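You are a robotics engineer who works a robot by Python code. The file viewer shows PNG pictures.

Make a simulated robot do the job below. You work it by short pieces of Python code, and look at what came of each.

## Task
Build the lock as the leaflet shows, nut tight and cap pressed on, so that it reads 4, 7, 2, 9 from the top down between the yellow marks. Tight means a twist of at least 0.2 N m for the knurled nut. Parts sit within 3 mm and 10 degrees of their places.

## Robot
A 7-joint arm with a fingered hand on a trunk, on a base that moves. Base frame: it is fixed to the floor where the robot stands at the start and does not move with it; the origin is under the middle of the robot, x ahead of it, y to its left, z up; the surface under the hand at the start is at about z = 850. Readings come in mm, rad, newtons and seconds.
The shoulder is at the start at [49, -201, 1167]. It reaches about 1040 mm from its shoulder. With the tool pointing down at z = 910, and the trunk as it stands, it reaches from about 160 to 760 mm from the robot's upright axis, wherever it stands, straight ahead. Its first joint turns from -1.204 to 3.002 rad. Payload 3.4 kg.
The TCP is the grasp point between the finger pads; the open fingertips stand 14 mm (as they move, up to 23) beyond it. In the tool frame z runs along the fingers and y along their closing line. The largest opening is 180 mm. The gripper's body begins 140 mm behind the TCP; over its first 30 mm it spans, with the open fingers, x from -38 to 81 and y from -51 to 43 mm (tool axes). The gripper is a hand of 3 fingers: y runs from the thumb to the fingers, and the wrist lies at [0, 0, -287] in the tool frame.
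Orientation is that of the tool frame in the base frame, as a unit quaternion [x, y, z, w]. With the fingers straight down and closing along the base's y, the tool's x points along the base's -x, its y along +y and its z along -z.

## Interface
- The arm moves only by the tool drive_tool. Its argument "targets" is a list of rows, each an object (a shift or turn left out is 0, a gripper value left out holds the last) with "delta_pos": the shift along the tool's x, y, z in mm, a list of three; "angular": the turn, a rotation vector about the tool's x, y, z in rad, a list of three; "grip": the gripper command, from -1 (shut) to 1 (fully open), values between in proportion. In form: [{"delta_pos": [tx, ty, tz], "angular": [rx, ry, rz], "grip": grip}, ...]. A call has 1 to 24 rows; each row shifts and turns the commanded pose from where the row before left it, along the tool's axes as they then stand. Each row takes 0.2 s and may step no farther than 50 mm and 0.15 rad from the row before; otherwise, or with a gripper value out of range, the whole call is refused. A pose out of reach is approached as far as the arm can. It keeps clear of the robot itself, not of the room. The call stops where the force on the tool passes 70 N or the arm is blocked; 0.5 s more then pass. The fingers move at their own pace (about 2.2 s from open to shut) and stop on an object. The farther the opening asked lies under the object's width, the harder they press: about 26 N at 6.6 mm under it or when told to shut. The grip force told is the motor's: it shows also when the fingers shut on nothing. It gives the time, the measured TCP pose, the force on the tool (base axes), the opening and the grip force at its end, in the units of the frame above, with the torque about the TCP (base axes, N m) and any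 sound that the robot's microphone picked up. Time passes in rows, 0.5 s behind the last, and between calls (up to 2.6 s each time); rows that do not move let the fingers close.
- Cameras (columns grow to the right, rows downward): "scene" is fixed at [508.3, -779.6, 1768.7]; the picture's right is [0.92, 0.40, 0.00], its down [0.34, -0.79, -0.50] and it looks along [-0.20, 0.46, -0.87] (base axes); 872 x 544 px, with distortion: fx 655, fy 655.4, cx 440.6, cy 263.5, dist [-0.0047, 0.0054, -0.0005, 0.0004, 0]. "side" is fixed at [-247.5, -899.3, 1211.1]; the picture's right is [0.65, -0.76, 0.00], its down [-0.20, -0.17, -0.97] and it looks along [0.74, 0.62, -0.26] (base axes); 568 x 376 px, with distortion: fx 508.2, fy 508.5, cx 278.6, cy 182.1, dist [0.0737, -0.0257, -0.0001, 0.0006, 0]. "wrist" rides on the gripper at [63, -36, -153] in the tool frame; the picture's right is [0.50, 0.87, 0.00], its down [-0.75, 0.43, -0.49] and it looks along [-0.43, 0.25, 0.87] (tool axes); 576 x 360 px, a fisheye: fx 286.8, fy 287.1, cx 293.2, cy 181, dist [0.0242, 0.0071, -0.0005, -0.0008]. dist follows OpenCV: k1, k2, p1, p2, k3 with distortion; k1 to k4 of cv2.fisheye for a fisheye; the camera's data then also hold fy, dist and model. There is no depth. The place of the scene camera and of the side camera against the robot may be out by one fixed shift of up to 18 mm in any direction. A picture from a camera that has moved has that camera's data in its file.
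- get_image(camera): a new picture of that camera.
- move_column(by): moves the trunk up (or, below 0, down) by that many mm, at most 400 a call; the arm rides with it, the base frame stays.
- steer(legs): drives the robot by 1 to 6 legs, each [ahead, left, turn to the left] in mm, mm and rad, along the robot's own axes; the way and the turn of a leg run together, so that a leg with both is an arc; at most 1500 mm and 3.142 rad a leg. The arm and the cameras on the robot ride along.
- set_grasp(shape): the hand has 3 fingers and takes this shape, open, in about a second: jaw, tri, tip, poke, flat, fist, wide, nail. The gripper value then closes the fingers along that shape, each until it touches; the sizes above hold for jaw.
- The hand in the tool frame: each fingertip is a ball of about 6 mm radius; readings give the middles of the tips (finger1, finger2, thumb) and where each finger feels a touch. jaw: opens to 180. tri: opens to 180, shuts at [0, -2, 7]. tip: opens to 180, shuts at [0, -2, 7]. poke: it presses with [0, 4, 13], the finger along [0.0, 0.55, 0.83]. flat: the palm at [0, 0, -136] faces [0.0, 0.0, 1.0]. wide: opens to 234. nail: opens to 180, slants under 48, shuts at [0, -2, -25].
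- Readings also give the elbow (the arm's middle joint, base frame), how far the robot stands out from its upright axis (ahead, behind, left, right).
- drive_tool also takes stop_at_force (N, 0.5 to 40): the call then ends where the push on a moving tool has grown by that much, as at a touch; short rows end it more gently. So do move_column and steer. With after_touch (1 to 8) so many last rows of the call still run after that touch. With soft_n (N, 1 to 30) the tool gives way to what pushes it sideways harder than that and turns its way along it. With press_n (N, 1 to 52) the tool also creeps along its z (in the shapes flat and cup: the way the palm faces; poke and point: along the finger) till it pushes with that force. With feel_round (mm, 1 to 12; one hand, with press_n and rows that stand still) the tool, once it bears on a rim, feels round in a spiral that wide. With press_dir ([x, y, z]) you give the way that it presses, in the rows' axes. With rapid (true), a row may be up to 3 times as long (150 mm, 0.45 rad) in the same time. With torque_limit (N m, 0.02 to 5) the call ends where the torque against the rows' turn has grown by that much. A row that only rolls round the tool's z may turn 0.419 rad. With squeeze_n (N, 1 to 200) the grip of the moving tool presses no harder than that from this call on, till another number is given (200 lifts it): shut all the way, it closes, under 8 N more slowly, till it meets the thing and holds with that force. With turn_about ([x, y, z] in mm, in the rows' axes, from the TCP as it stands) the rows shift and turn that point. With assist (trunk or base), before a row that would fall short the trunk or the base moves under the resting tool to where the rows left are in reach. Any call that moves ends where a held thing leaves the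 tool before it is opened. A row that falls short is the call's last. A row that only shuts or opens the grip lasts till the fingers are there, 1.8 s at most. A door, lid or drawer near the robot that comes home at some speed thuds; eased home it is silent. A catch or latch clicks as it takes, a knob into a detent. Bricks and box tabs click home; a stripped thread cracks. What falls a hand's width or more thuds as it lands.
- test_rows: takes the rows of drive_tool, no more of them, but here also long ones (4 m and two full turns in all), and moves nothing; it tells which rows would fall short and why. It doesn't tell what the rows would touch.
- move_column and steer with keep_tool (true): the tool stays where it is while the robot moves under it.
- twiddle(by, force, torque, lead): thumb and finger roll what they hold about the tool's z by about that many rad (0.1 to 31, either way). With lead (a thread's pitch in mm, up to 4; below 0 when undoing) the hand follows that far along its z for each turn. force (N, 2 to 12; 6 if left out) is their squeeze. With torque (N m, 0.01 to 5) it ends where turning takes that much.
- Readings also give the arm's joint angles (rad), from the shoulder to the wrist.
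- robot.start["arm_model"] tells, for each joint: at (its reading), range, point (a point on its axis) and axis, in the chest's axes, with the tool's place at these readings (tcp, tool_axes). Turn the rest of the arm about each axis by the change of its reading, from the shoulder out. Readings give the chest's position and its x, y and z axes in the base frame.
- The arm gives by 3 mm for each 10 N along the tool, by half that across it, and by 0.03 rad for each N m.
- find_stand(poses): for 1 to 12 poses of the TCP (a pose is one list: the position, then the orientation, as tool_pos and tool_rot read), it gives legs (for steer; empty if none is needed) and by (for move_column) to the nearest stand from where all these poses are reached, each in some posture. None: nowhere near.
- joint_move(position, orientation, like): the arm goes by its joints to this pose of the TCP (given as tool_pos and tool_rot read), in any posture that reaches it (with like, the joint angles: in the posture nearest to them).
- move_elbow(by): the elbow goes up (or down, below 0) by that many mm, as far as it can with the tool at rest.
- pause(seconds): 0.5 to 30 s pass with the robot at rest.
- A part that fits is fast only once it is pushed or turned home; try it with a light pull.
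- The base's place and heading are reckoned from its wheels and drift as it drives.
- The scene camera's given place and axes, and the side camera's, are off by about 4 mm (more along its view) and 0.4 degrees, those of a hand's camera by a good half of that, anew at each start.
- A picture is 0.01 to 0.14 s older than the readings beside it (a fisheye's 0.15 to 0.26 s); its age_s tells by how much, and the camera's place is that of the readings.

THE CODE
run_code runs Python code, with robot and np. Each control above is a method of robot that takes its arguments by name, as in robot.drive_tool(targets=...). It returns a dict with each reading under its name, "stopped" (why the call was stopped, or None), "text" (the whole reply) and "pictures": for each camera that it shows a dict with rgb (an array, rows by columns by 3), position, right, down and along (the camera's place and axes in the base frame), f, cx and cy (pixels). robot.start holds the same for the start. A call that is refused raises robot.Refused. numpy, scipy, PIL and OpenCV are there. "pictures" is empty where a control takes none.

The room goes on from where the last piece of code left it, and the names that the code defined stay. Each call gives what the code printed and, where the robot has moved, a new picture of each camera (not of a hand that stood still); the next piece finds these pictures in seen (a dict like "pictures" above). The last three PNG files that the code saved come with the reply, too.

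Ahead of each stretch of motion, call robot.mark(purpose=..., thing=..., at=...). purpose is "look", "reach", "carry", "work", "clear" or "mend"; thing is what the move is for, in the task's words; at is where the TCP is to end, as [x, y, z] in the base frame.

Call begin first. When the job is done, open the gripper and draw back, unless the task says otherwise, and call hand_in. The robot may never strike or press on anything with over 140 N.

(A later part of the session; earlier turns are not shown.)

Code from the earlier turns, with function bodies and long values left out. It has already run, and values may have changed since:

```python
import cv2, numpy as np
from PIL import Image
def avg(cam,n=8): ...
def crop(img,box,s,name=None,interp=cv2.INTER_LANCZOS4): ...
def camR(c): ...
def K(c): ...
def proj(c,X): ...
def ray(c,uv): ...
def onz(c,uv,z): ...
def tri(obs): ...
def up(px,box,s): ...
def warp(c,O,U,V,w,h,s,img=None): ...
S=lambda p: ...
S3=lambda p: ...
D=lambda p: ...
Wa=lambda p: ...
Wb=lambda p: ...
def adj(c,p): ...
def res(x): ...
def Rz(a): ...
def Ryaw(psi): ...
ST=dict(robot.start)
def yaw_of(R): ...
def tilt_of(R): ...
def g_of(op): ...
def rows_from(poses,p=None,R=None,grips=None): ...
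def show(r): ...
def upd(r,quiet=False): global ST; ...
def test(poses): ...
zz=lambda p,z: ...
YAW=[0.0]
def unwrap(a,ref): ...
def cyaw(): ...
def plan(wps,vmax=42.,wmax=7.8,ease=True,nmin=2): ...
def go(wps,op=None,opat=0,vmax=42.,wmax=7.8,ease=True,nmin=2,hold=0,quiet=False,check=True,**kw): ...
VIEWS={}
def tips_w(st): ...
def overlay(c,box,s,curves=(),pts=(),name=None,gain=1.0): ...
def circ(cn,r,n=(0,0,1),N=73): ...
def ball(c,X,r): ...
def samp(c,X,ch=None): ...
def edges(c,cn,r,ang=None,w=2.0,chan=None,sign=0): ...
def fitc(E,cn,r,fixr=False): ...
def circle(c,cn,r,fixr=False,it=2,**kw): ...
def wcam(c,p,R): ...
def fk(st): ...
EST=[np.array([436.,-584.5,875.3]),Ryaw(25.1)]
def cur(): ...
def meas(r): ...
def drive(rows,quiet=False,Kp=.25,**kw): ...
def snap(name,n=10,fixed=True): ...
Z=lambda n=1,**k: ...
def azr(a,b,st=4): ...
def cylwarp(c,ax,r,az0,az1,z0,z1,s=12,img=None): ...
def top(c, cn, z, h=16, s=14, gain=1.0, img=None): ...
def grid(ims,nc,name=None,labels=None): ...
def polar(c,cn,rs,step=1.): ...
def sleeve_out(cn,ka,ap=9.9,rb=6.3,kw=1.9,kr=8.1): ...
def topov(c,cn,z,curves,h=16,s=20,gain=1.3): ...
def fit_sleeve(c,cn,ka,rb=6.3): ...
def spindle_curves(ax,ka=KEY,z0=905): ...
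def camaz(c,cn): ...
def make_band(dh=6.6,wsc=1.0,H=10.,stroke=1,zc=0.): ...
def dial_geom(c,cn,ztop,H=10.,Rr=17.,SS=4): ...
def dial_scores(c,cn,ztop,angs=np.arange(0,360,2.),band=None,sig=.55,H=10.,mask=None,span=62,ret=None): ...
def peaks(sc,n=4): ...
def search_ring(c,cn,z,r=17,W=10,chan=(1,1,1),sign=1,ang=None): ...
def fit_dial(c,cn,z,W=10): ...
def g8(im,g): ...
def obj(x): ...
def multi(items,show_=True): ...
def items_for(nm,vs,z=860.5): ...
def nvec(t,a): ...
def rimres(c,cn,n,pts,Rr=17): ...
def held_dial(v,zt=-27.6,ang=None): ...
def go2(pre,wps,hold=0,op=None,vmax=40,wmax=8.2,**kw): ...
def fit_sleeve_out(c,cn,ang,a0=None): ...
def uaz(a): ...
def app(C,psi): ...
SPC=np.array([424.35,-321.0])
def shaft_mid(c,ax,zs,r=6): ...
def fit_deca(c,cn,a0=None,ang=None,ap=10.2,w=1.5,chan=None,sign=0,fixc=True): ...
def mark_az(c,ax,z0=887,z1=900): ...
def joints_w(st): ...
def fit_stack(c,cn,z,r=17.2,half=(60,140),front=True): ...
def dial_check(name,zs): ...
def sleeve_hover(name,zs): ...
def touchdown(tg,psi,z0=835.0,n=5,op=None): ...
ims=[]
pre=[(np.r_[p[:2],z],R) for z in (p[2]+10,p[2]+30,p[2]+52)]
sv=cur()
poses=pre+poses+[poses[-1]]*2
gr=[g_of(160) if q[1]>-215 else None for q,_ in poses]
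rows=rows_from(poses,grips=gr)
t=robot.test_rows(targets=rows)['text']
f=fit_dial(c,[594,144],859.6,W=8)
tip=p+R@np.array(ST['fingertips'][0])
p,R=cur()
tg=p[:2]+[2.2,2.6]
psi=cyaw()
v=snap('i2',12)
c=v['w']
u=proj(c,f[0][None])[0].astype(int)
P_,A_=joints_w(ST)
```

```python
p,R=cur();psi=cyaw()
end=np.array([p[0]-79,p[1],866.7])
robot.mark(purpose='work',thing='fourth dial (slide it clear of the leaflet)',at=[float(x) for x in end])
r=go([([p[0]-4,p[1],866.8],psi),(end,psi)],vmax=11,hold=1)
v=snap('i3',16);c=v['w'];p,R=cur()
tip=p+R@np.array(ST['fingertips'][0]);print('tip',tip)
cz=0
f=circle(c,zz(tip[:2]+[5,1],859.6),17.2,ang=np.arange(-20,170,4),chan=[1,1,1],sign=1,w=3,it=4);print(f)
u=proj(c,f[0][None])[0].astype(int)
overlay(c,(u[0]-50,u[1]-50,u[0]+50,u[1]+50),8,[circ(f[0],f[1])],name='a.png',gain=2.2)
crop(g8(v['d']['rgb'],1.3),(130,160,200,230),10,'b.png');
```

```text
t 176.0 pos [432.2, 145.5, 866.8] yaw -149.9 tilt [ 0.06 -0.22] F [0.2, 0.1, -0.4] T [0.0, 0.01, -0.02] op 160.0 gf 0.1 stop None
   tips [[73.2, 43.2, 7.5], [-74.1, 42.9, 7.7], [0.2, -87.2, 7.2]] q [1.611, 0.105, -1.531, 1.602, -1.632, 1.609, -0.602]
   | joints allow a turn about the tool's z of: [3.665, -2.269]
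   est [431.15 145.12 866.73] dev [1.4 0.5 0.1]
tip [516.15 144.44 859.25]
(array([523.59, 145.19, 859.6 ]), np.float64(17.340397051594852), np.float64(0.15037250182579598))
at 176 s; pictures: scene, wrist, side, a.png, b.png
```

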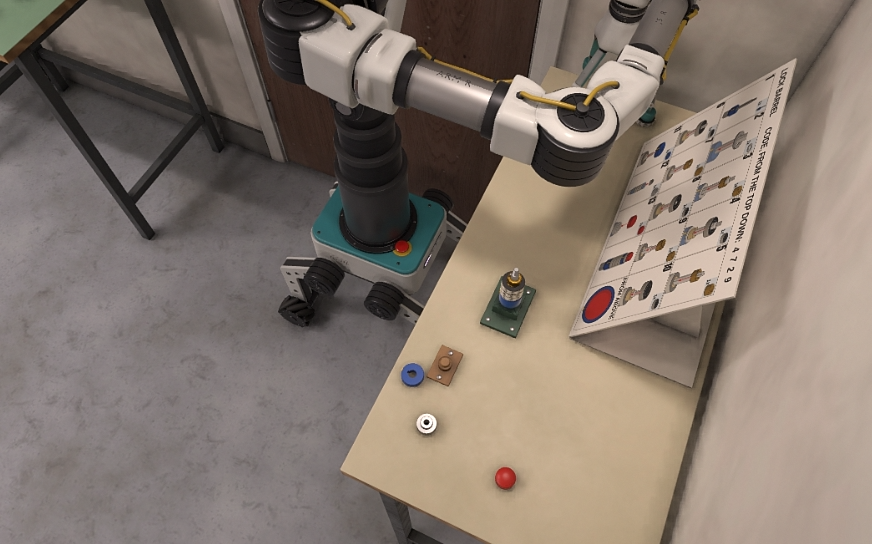

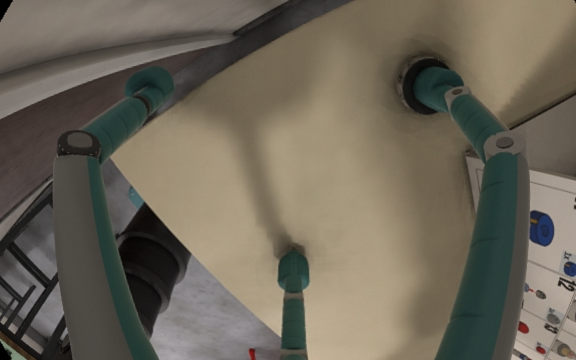

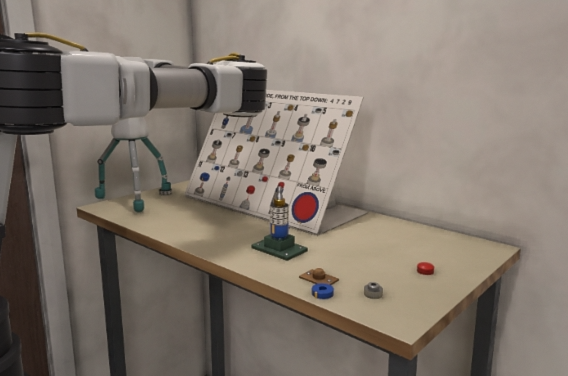

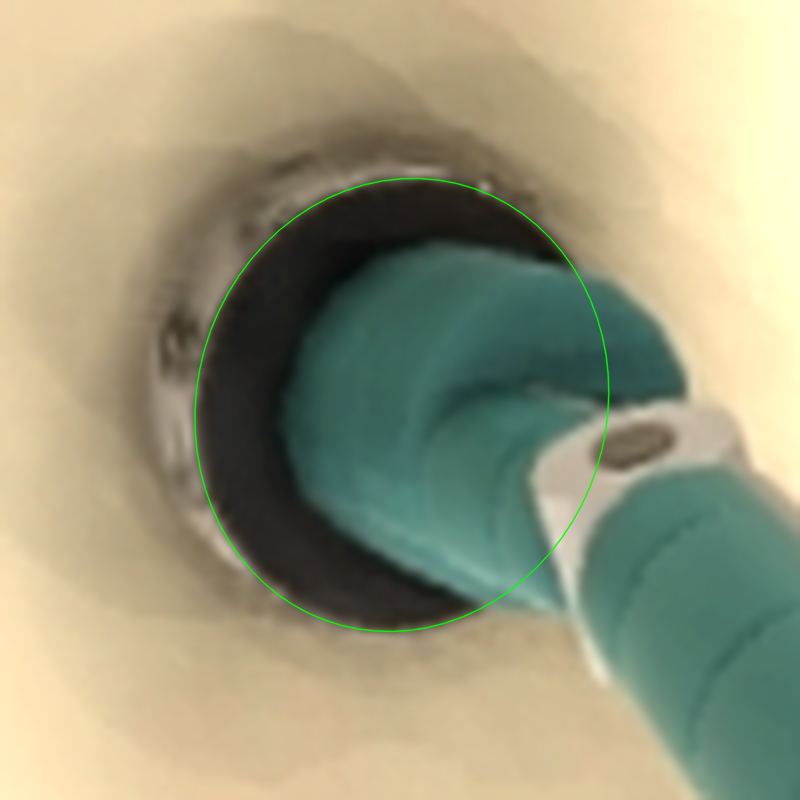

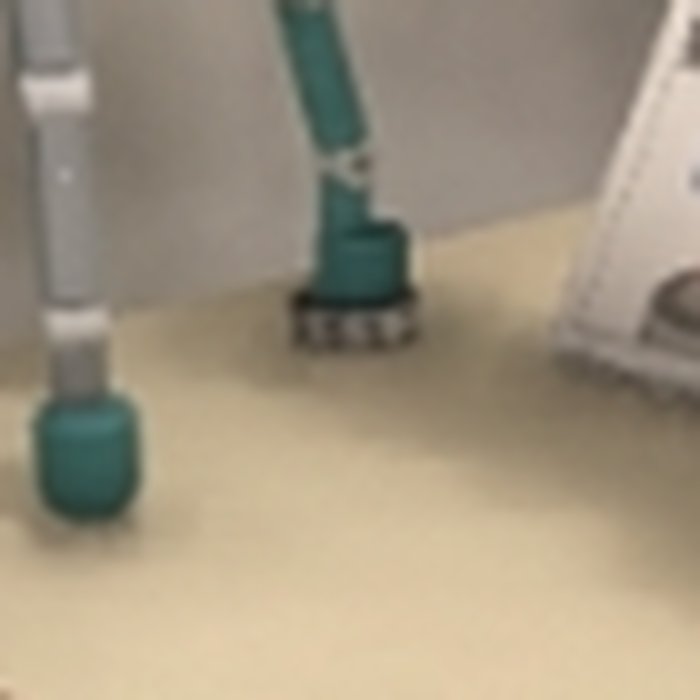

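```python
p,R=cur();psi=cyaw();tg=np.array([524.,145.8])
robot.mark(purpose='reach',thing='fourth dial',at=[float(tg[0]),float(tg[1]),832.])
pre=[(p+[3,0,5],R),(p+[6,0,16],R)]
sv=cur();EST[0],EST[1]=pre[-1][0].copy(),pre[-1][1].copy()
poses,ys=plan([([p[0]+25,p[1],895],psi),([tg[0]-15,tg[1],893],psi),(zz(tg,884),psi)],17,8.2);EST[0],EST[1]=sv
poses=pre+poses+[poses[-1]]*2
rows=rows_from(poses,grips=[None]*3+[g_of(45)]*(len(poses)-3))
t=robot.test_rows(targets=rows)['text'];print(len(rows),t)
assert t.startswith('every row')
r=drive(rows);cyaw()
v=snap('i4',20);c=v['w']
f=fit_dial(c,tg,859.6,W=6);print(f,fit_deca(c,f[0],ap=10.5))
u=proj(c,f[0][None])[0].astype(int)
overlay(c,(u[0]-50,u[1]-50,u[0]+50,u[1]+50),8,[circ(f[0],f[1])],name='a.png',gain=2.2)
crop(g8(v['d']['rgb'],1.2),(110,30,290,230),5,'b.png');
```

```text
12 every row is in reach
fingertips at the last pose, as now bent (base frame): [[610.0, 145.0, 877.0], [482.0, 71.0, 877.0], [481.0, 220.0, 877.0]]
t 179.0 pos [523.9, 145.3, 882.8] yaw -149.9 tilt [0.08 0.14] F [-0.2, 0.6, 1.1] T [-0.01, -0.01, -0.02] op 43.8 gf 0.1 stop None
   tips [[24.8, 14.5, -23.7], [-25.5, 15.0, -24.9], [0.6, -29.3, -23.6]] q [1.641, 0.08, -1.511, 1.318, -1.616, 1.62, -0.862]
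   | mean force: [-0.04, 0.2, -0.09]
   | joints allow a turn about the tool's z of: [3.84, -2.094]
   est [523.98 145.68 883.7 ] dev [-0.1 -0.5 -1.2]
(array([521.78, 146.69, 859.6 ]), np.float64(17.40503761478999), np.float64(0.09686085272466549)) (np.float64(35.6), array([10.52, -0.34, -0.28]), np.float64(0.138))
at 179 s; pictures: scene, wrist, side, a.png, b.png
```

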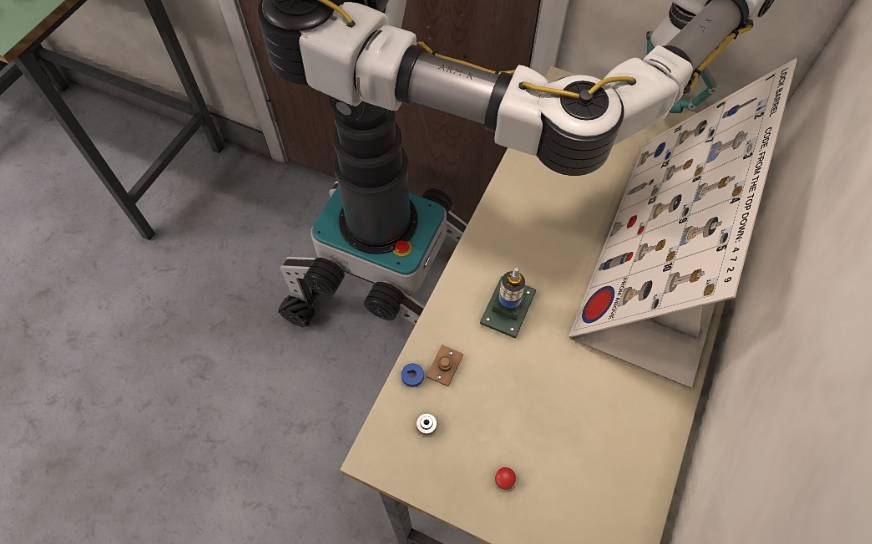

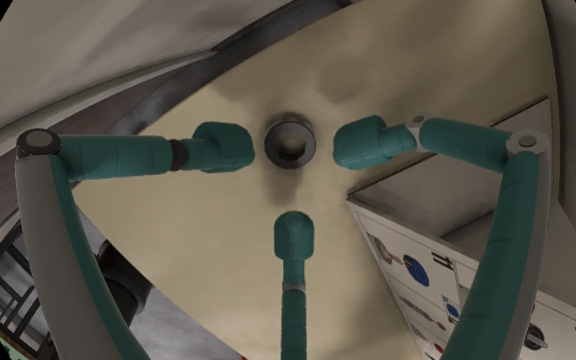

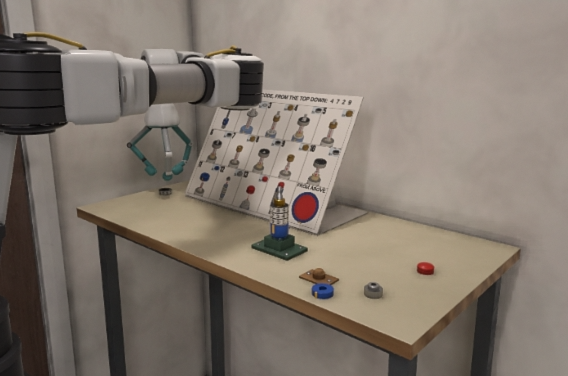

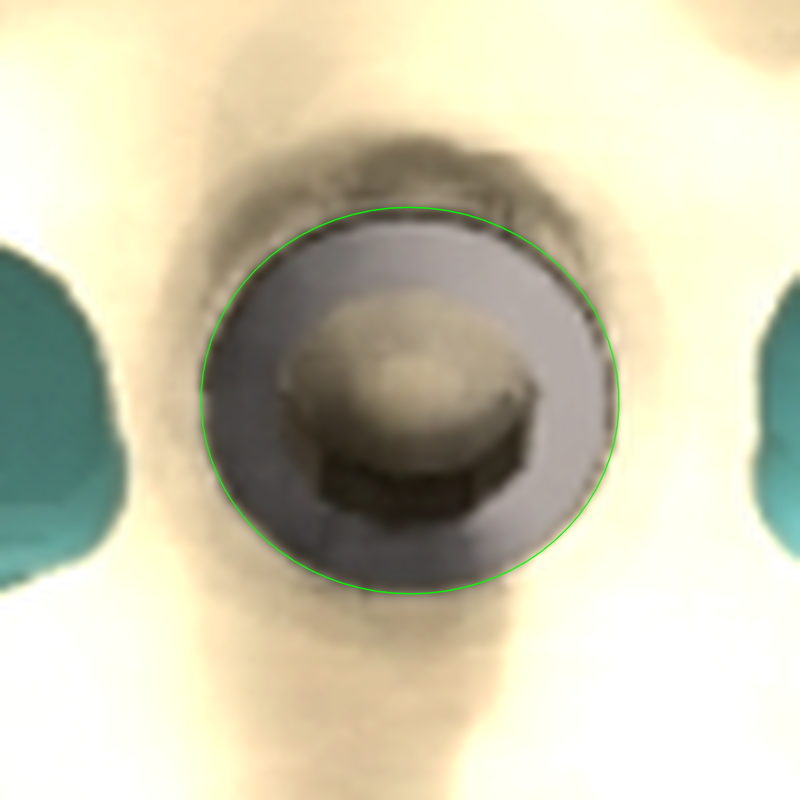

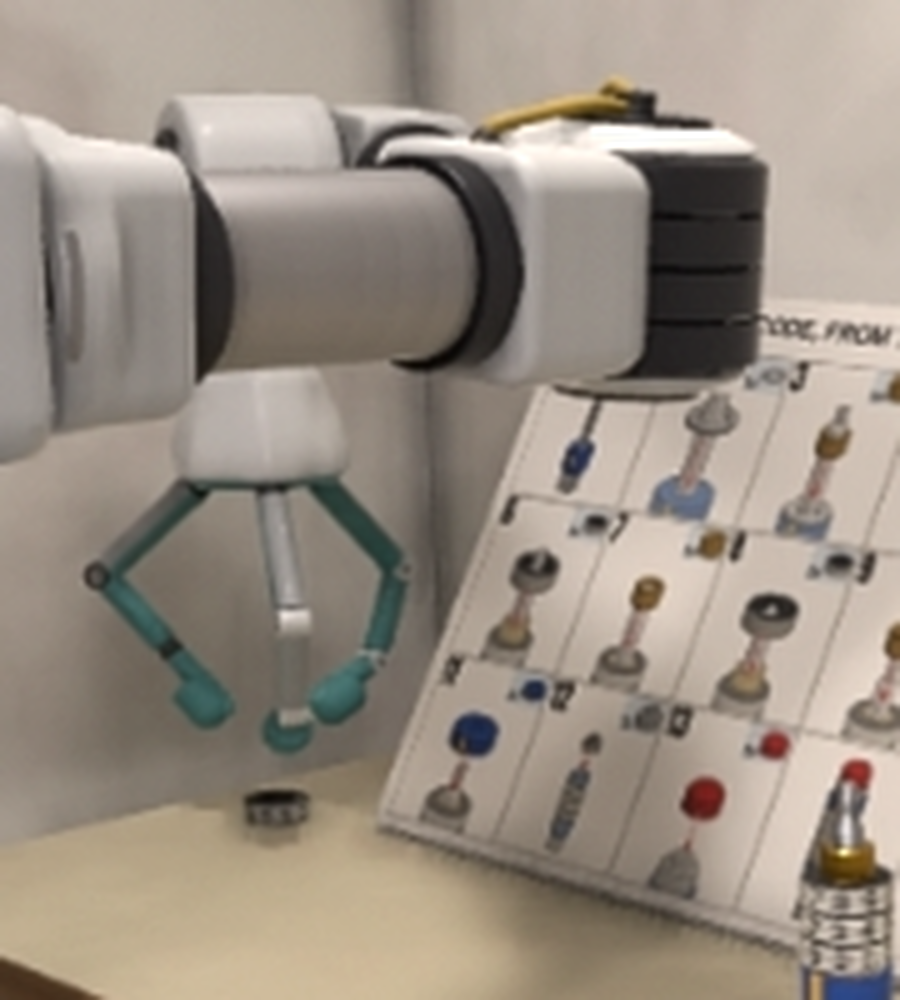

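```python
tg=f[0][:2].copy();psi=cyaw()
robot.mark(purpose='reach',thing='fourth dial',at=[float(tg[0]),float(tg[1]),832.])
r=go([(zz(tg,860),psi),(zz(tg,834.5),psi)],vmax=12,stop_at_force=5)
if not r['stopped']:
    r=drive(Z(5),press_n=3)
v=snap('i5',16);c=v['w'];p,R=v['est']
f=fit_dial(c,tg,859.6,W=5);print(f,'off',f[0][:2]-p[:2],'tool',R.T@(f[0]-p),fit_deca(c,f[0],ap=10.5))
overlay(c,(245,130,345,230),8,[circ(f[0],f[1])],name='a.png',gain=2.0)
```

```text
t 181.4 pos [522.1, 146.8, 834.4] yaw -149.9 tilt [0.11 0.03] F [0.7, -0.2, -0.7] T [0.03, 0.02, 0.02] op 45.2 gf 0.0 stop None
   tips [[24.8, 14.5, -23.7], [-25.5, 15.0, -24.9], [0.1, -28.9, -25.0]] q [1.58, 0.079, -1.553, 1.316, -1.663, 1.559, -0.86]
   | joints allow a turn about the tool's z of: [3.84, -2.094]
   est [521.86 146.72 834.48] dev [ 0.32  0.11 -0.1 ]
t 182.9 pos [522.4, 146.9, 832.4] yaw -149.9 tilt [0.05 0.25] F [-0.4, 0.4, 4.1] T [0.07, 0.04, -0.01] op 44.9 gf 0.1 stop None
   tips [[24.8, 14.5, -23.7], [-25.5, 15.0, -24.9], [0.5, -28.2, -25.0]] q [1.574, 0.079, -1.555, 1.314, -1.665, 1.553, -0.864]
   | mean force: [0.23, 0.45, 2.1]
   | touch: [-, -, [-0.1, -28.4, -18.5]]
   | joints allow a turn about the tool's z of: [3.84, -2.094]
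   est [522.4 146.9 832.4] dev [ 0.54  0.18 -2.08]
(array([521.94, 146.01, 859.6 ]), np.float64(17.517528591822806), np.float64(0.08985911905724109)) off [-0.46 -0.89] tool [ -0.81   0.52 -27.2 ] (np.float64(32.3), array([10.62, -0.24, -0.38]), np.float64(0.082))
at 183 s; pictures: scene, wrist, side, a.png
```

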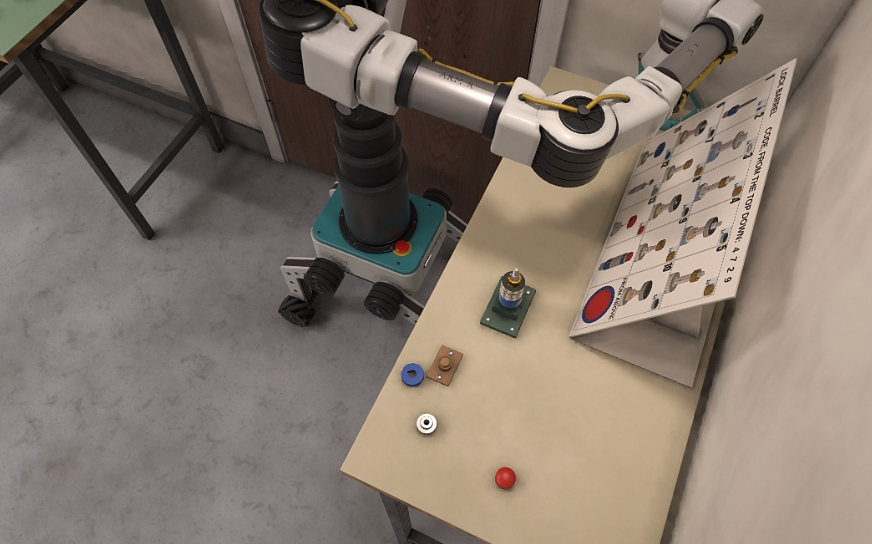

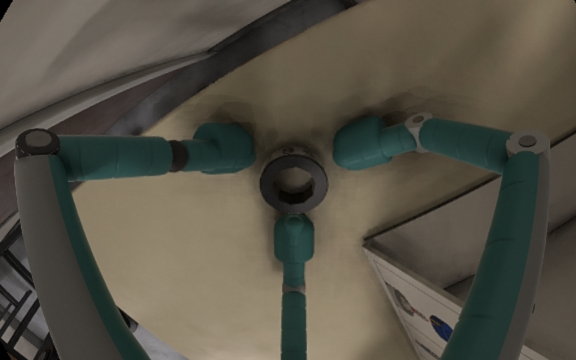

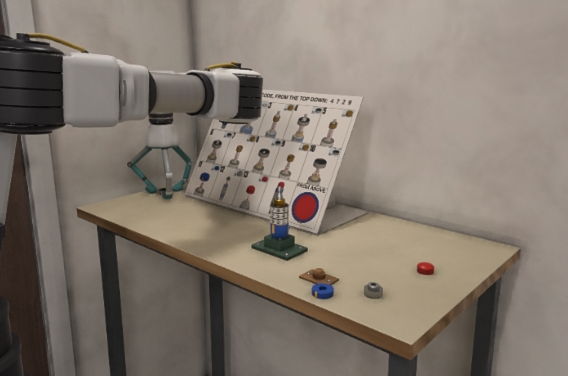

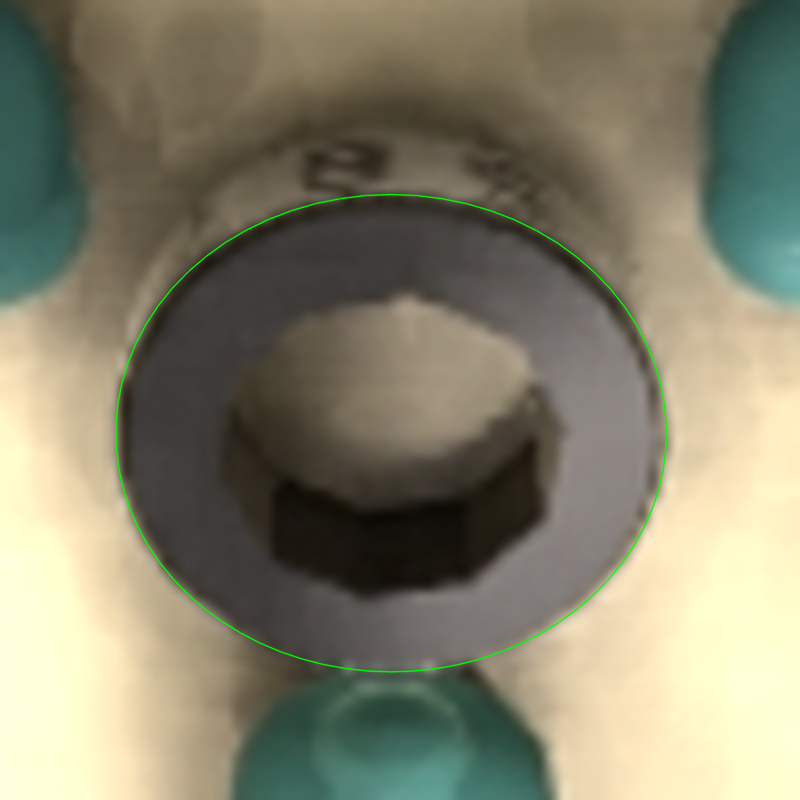

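```python
robot.mark(purpose='reach',thing='fourth dial',at=[float(x) for x in cur()[0]])
r=drive(Z(3,grip=-1),press_n=3,squeeze_n=6)
v=snap('i6',20);c=v['w'];p,R=v['est']
h=held_dial(v,-28);print(h, 'yaw',cyaw())
overlay(c,(245,130,345,230),8,[circ(h[0][0],h[0][1])],name='a.png',gain=2.2)
cz=camaz(c,h[0][0]);print(cz)
Image.fromarray(g8(cylwarp(c,h[0][0],17.3,cz-60,cz+60,848,862,s=16),2.5)).save('b.png')
multi([('d4',c,h[0][0])]);
```

```text
t 184.1 pos [521.7, 147.0, 831.9] yaw -149.9 tilt [-0.06  0.22] F [-0.7, 0.4, 0.7] T [0.02, 0.0, 0.0] op 31.1 gf 5.6 stop None
   tips [[18.4, 10.1, -25.4], [-19.4, 10.9, -24.9], [-0.4, -21.4, -26.4]] q [1.574, 0.079, -1.555, 1.314, -1.667, 1.553, -0.864]
   | mean force: [-0.55, 0.99, 3.0]
   | touch: [[13.7, 8.6, -25.4], [-15.1, 7.8, -24.2], [-1.2, -18.2, -23.8]]
   | joints allow a turn about the tool's z of: [3.84, -2.094]
   est [521.7 147.  831.9] dev [-0.7  0.1 -0.5]
((array([521.81, 146.87, 859.9 ]), np.float64(17.43877740231247), np.float64(0.05172614748698656)), array([  0.07,   0.12, -28.  ]), (np.float64(33.3), array([10.58, -0.29, -0.36]), np.float64(0.082))) yaw 210.1156065540568
60.031747640037224
   d4 [(214.0, 0.62), (250.0, 0.55), (106.0, 0.52), (286.0, 0.52)]
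sum [(214.0, 0.49), (250.0, 0.36), (106.0, 0.32), (286.0, 0.31)]
at 184 s; pictures: scene, wrist, side, a.png, b.png
```

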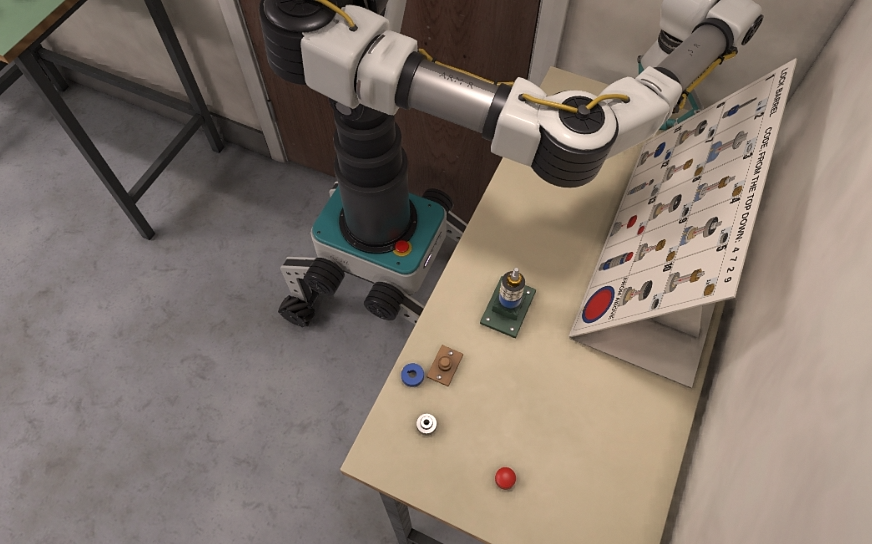

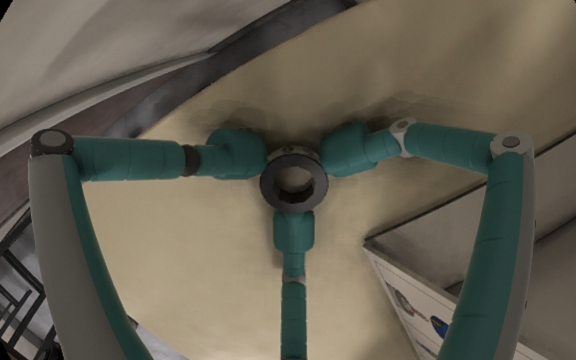

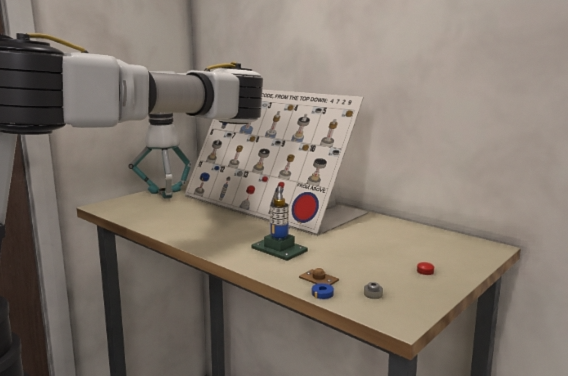

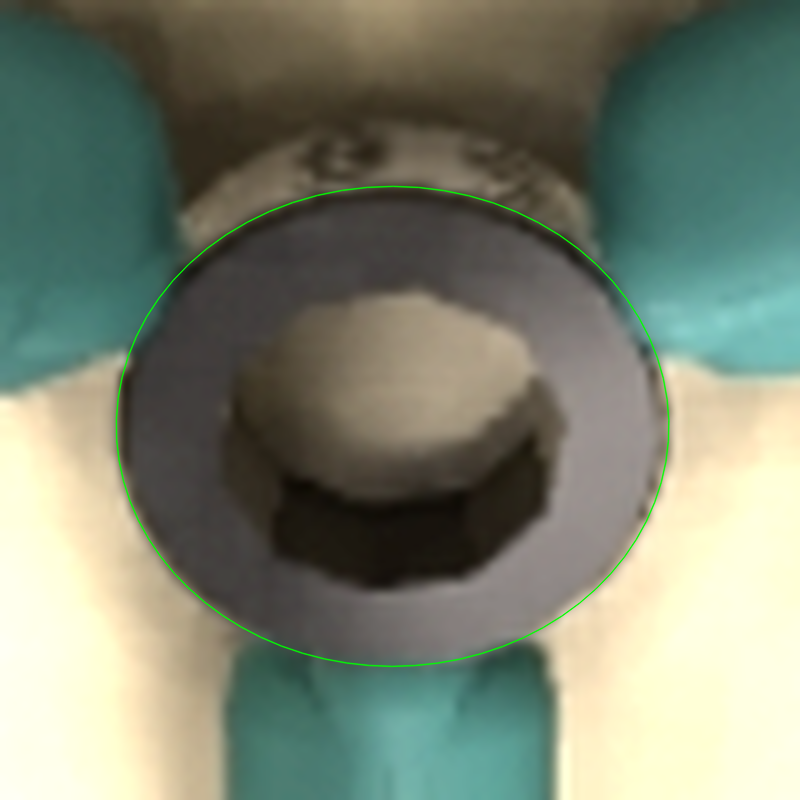

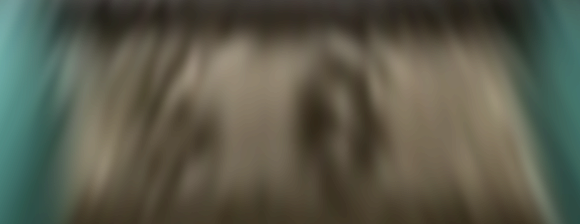

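```python
def leaf_dist(X):
    o=np.array([531.,81,850]);eu=np.array([.5,0,.866]);ev=np.array([0,-1.,0])
    d=X-o;u=np.clip(d@eu,0,304);w=np.clip(d@ev,0,418)
    return np.linalg.norm(d-np.outer(u,eu)-np.outer(w,ev),axis=1)
def hand_pts():
    P=[]
    for a in (30,150,270):
        for rr,z_ in ((28,-25),(55,-45),(75,-65),(90,-85),(60,-115)): P.append([rr*np.cos(np.radians(a)),rr*np.sin(np.radians(a)),z_])
    P.append([75,-43,-153]);return np.array(P)
HS=h[1].copy();PSF=210.1-179.5;psi=PSF+26
p,R=cur()
tg=app(SPC,psi)-(Ryaw(psi)@HS)[:2]
robot.mark(purpose='carry',thing='fourth dial (4)',at=[float(tg[0]),float(tg[1]),917.5])
pre=[(p+[0,0,5],R),(p+[-3,0,13],R)]
sv=cur();EST[0],EST[1]=pre[-1][0].copy(),pre[-1][1].copy()
poses,ys=plan([([470,105,895],186),([tg[0]+8,tg[1]+70,968],psi+22),(zz(tg,965),psi)],40,8.5);EST[0],EST[1]=sv
poses=pre+poses+[poses[-1]]*2
print(len(poses),[int(leaf_dist(q+hand_pts()@Q.T).min()-12) for q,Q in poses])
rows=rows_from(poses)
t=robot.test_rows(targets=rows[:24])['text'];print(t)
assert t.startswith('every row') and len(rows)<=24
r=drive(rows);YAW[0]=psi;cyaw()
v=snap('i7',20);c=v['w'];p,R=v['est']
h=held_dial(v,-28);print(h)
s_=fit_stack(c,tg,936,half=(60,110));print('stack',s_,'diff',s_[0][:2]-h[0][0][:2])
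overlay(c,(245,80,345,230),7,[circ(h[0][0],h[0][1]),circ(s_[0],s_[1])]+spindle_curves(s_[0],z0=904.7)[1:4],name='a.png',gain=2.0)
crop(g8(v['d']['rgb'],1.3),(245,160,315,250),10,'b.png');
```

```text
24 [37, 40, 44, 21, 24, 41, 56, 70, 85, 96, 95, 94, 92, 90, 90, 90, 93, 96, 101, 107, 114, 119, 119, 119]
every row is in reach
fingertips at the last pose, as now bent (base frame): [[406.0, -334.0, 989.0], [425.0, -302.0, 989.0], [441.0, -336.0, 990.0]]
t 189.1 pos [424.3, -323.9, 962.9] yaw 56.3 tilt [0.1  0.05] F [-0.3, 0.1, -0.2] T [0.02, -0.04, -0.01] op 30.6 gf 5.9 stop None
   tips [[18.4, 10.1, -25.4], [-18.3, 10.2, -24.3], [0.2, -21.3, -25.5]] q [1.674, 1.314, -1.342, 1.995, -1.478, 1.784, 1.276]
   | mean force: [0.03, -0.61, 0.06]
   | touch: [[13.5, 8.2, -25.3], [-16.6, 6.6, -25.2], [0.1, -17.4, -25.5]]
   | joints allow a turn about the tool's z of: [1.745, -4.189]
   est [ 424.34 -323.53  964.47] dev [-0.05 -0.49 -2.1 ]
((array([ 424.59, -323.27,  992.47]), np.float64(17.465060060845975), np.float64(0.09685360508413154)), array([ -0.37,  -0.08, -28.  ]), (np.float64(20.8), array([10.73,  0.31,  0.45]), np.float64(0.128)))
stack (array([ 423.79, -325.16,  936.  ]), np.float64(16.478861602852962), np.float64(0.4282028597304759)) diff [-0.8  -1.88]
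at 189 s; pictures: scene, wrist, side, a.png, b.png
```

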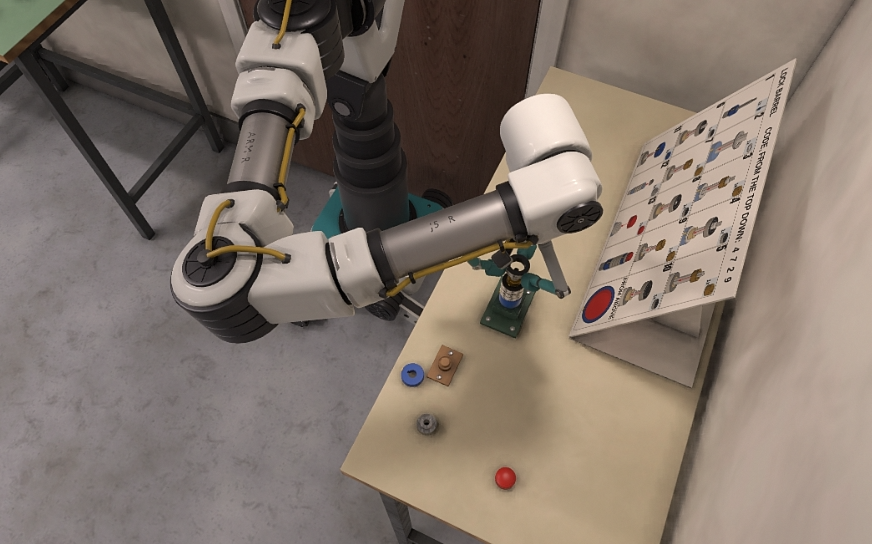

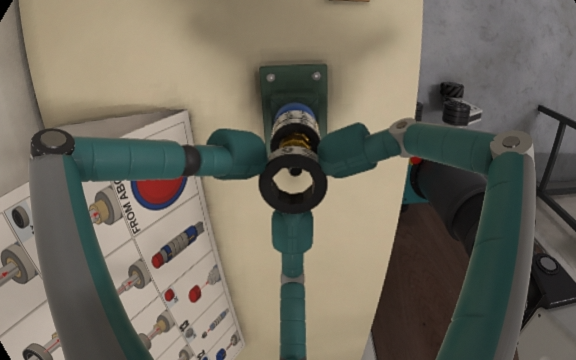

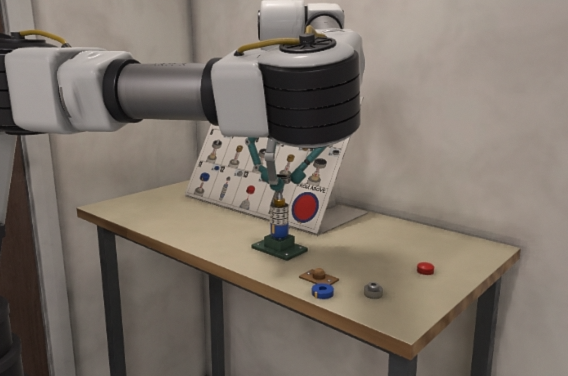

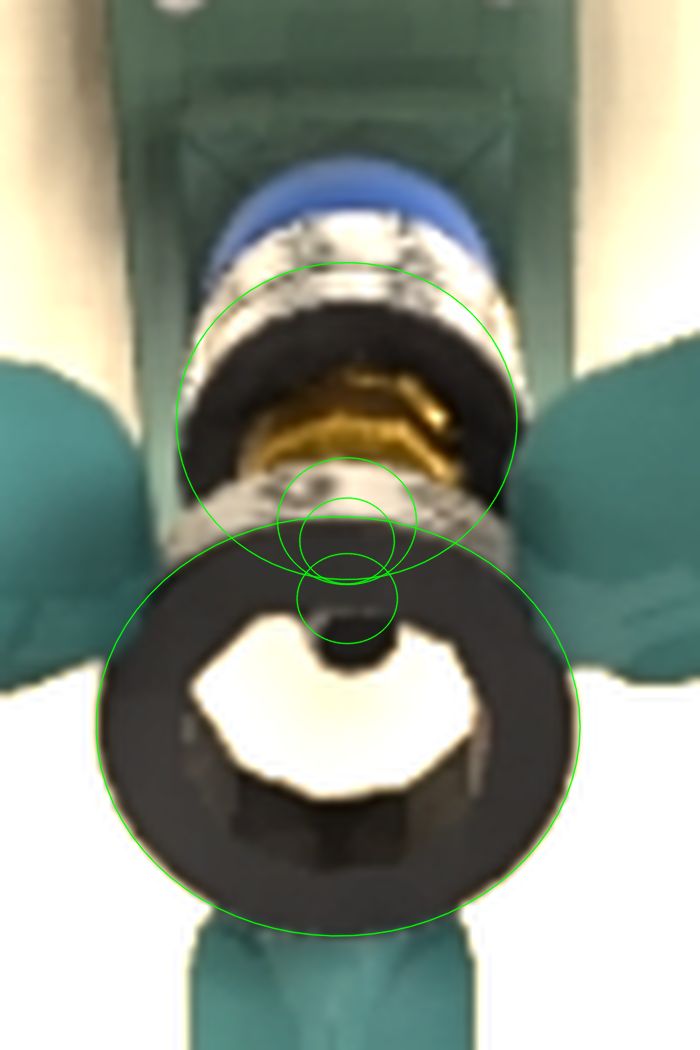

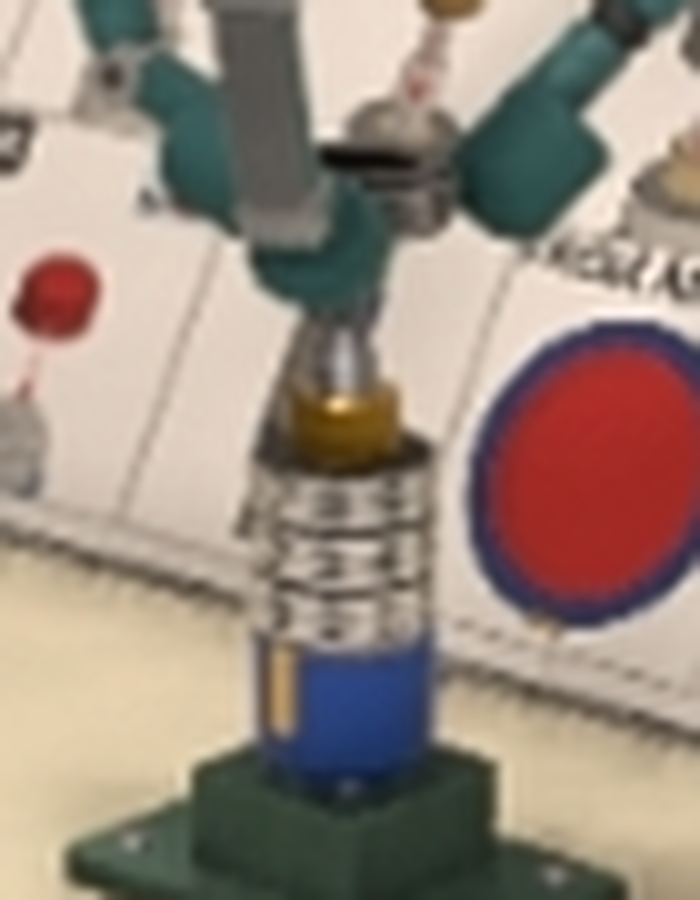

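```python
cz=camaz(c,h[0][0])
st_=circle(c,zz([423.5,-321.8],936),17.15,ang=cz+np.arange(-75,76,3),chan=[1,1,1],sign=1,w=1.8,it=3,fixr=True);print('stack',st_)
d=st_[0][:2]-h[0][0][:2];print('diff',d)
assert np.linalg.norm(d)<3.5
p,R=cur();y0=cyaw();psi=32.3;HS=h[1].copy()
cen=h[0][0][:2]+np.array([d[0],d[1]-0.8])+app([0,0],psi)-app([0,0],y0)
tg=cen-(Ryaw(psi)@HS)[:2];print(tg, 'nominal',app(SPC,psi)-(Ryaw(psi)@HS)[:2])
robot.mark(purpose='carry',thing='fourth dial (4)',at=[float(tg[0]),float(tg[1]),917.5])
r=go([(zz((tg+p[:2])/2,952),psi+10),(zz(tg,931.5),psi)],vmax=14,hold=2)
h=dial_check('i8',946)
```

```text
stack (array([ 423.21, -320.82,  936.  ]), 17.15, np.float64(0.09138577436367612))
diff [-1.38  2.46]
[ 421.89 -321.48] nominal [ 422.88 -323.26]
t 190.9 pos [423.3, -322.3, 930.4] yaw 32.4 tilt [-0.1   0.33] F [0.2, 0.0, 2.5] T [0.04, 0.0, -0.04] op 31.4 gf 6.2 stop None
   tips [[18.4, 10.1, -25.4], [-17.9, 11.0, -25.9], [0.1, -20.6, -26.2]] q [1.611, 1.33, -1.361, 2.019, -1.518, 1.717, 1.698]
   | mean force: [0.03, -0.17, 1.66]
   | touch: [[13.8, 8.1, -24.6], [-14.0, 7.9, -24.6], [-1.3, -17.0, -25.9]]
   | joints allow a turn about the tool's z of: [1.222, -4.538]
   est [ 422.24 -321.68  931.22] dev [ 1.41 -0.82 -1.1 ]
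((array([ 422.23, -321.13,  959.22]), np.float64(17.628037437909736), np.float64(0.09900121860367328)), array([ -0.3 ,   0.51, -28.  ]), (np.float64(2.0), array([10.67,  0.02,  0.54]), np.float64(0.132)))
lower dial front edge (array([ 424.25, -320.53,  936.  ]), 17.15, np.float64(0.09560048208976824)) radial offset (toward camera) -1.46
([(np.float64(953.2249684825674), np.float64(1.95), np.float64(6.0)), (np.float64(956.2249684825674), np.float64(0.45), np.float64(4.5)), (np.float64(959.2249684825674), np.float64(1.75), np.float64(6.0)), (np.float64(962.2249684825674), np.float64(0.55), np.float64(4.6)), (np.float64(965.2249684825674), np.float64(0.48), np.float64(5.23)), (np.float64(968.2249684825674), np.float64(0.38), np.float64(5.23))], array([ 0.89, -0.46,  0.  ]))
at 191 s; pictures: scene, wrist, side, a.png, b.png
```

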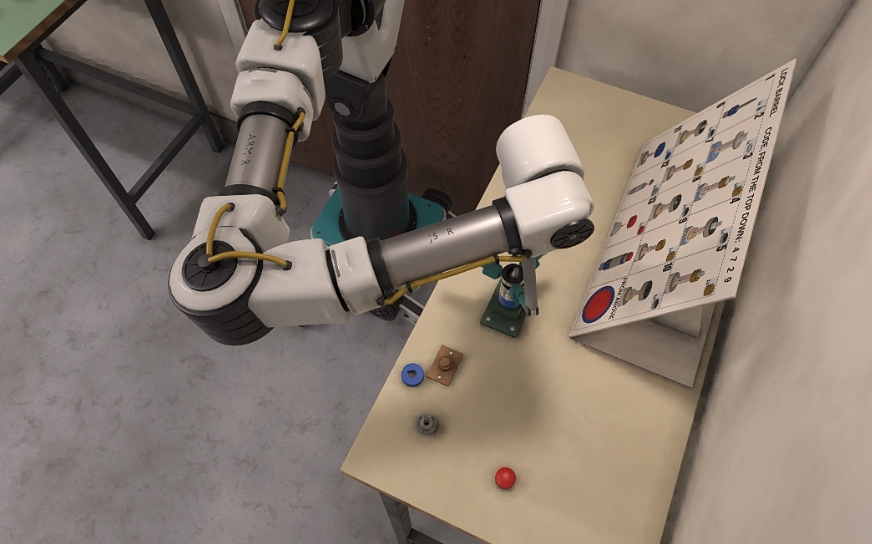

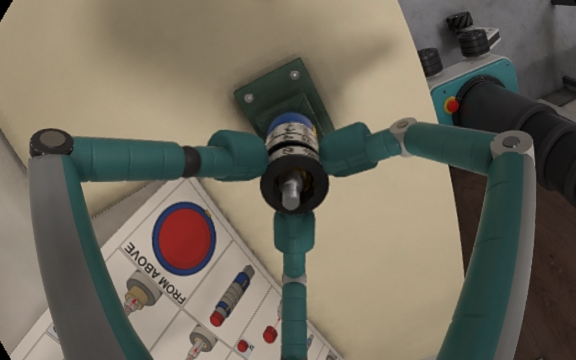

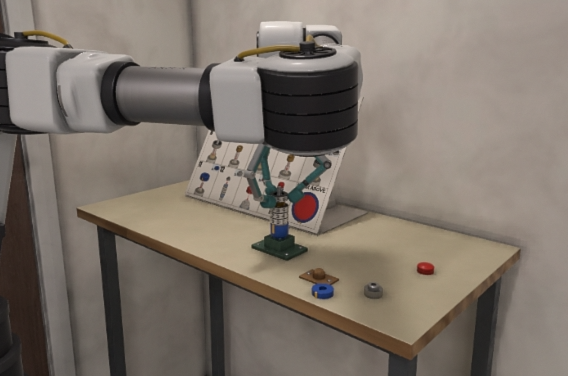

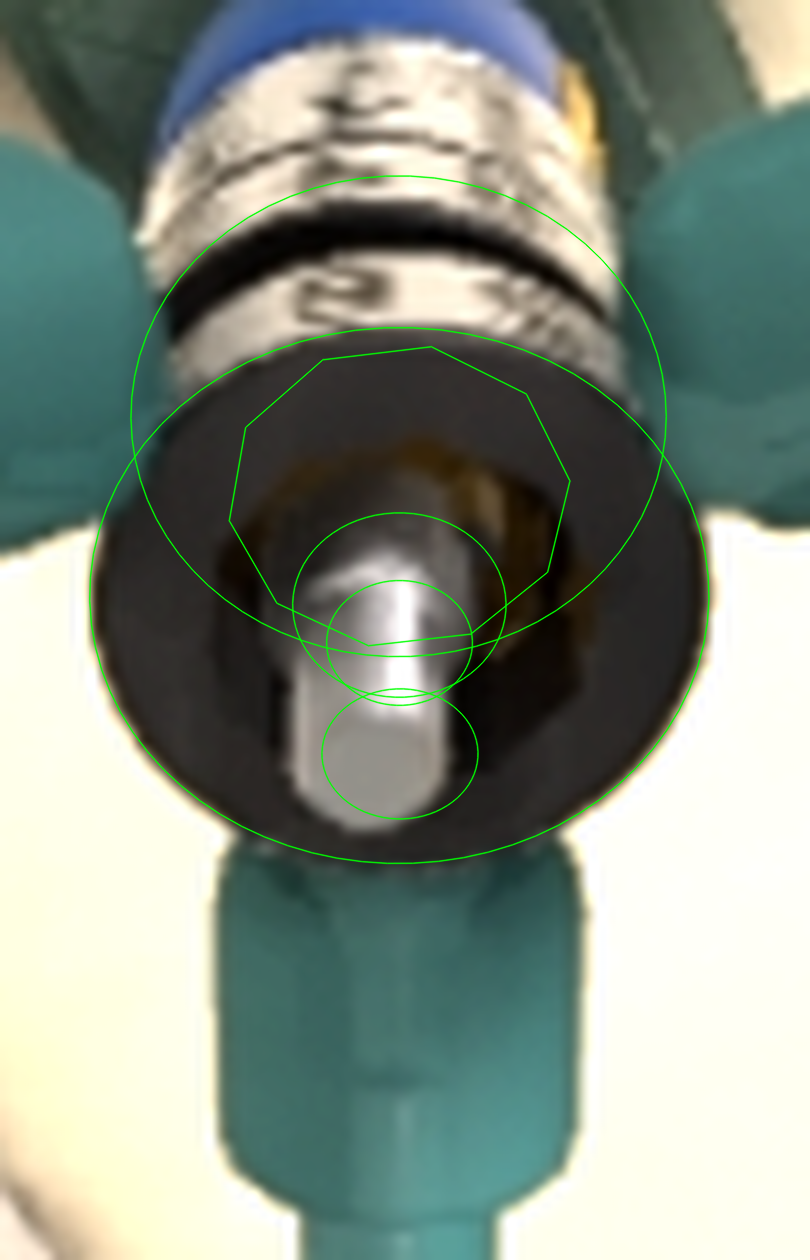

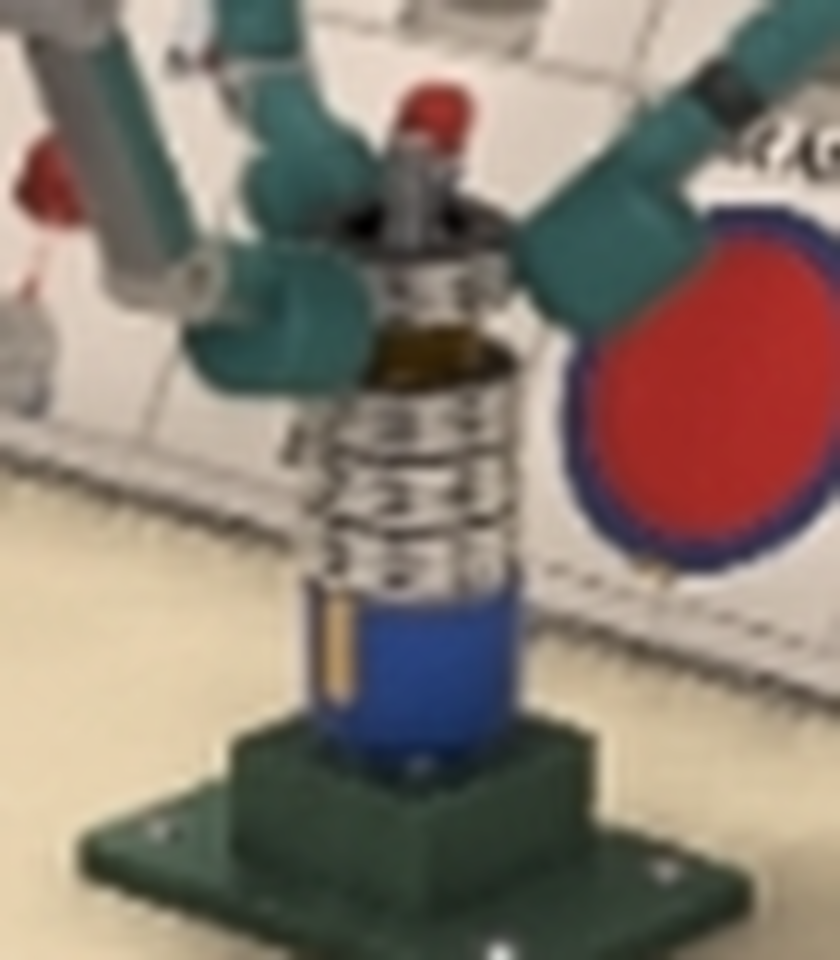

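```python
p,R=cur();psi=cyaw()-2.8;Rt=Ryaw(psi)
robot.mark(purpose='carry',thing='fourth dial (4)',at=[float(p[0]+1.7),float(p[1]),917.5])
r=drive(rows_from([(p+[0.8,0,1.2],Ryaw(psi+1.4)),(p+[1.7,0,0.8],Rt)]))
cyaw()
r=drive(Z(13),press_n=3)
v=snap('i9',12)
crop(g8(v['d']['rgb'],1.3),(245,175,315,255),10,'b.png')
crop(g8(v['w']['rgb'],1.8),(245,110,345,240),7,'a.png');
```

```text
t 191.8 pos [423.2, -322.3, 930.2] yaw 29.5 tilt [0. 0.] F [-0.3, 0.9, -0.2] T [-0.04, 0.01, 0.02] op 31.4 gf 6.0 stop None
   tips [[18.4, 10.1, -25.4], [-17.9, 11.0, -25.9], [0.1, -20.6, -26.2]] q [1.611, 1.326, -1.36, 2.018, -1.52, 1.721, 1.749]
   | touch: [[14.7, 8.0, -25.6], [-15.1, 8.5, -25.8], [-0.6, -16.5, -26.1]]
   | joints allow a turn about the tool's z of: [1.222, -4.712]
   est [ 423.76 -321.84  931.57] dev [-0.74 -0.62 -1.82]
t 194.8 pos [423.6, -323.1, 919.1] yaw 29.5 tilt [-0.11 -0.03] F [0.4, 0.2, -0.2] T [0.0, 0.01, 0.02] op 31.5 gf 5.7 stop None
   tips [[18.4, 10.1, -25.4], [-18.9, 10.5, -26.0], [0.1, -20.6, -26.2]] q [1.592, 1.328, -1.367, 2.021, -1.536, 1.7, 1.749]
   | mean force: [0.39, 0.43, 0.45]
   | touch: [[14.1, 8.4, -25.3], [-15.6, 8.7, -26.3], [-0.6, -16.5, -26.4]]
   | joints allow a turn about the tool's z of: [1.222, -4.712]
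   est [ 423.6 -323.1  919.1] dev [ -0.16  -1.26 -12.47]
at 195 s; pictures: scene, wrist, side, b.png, a.png
```

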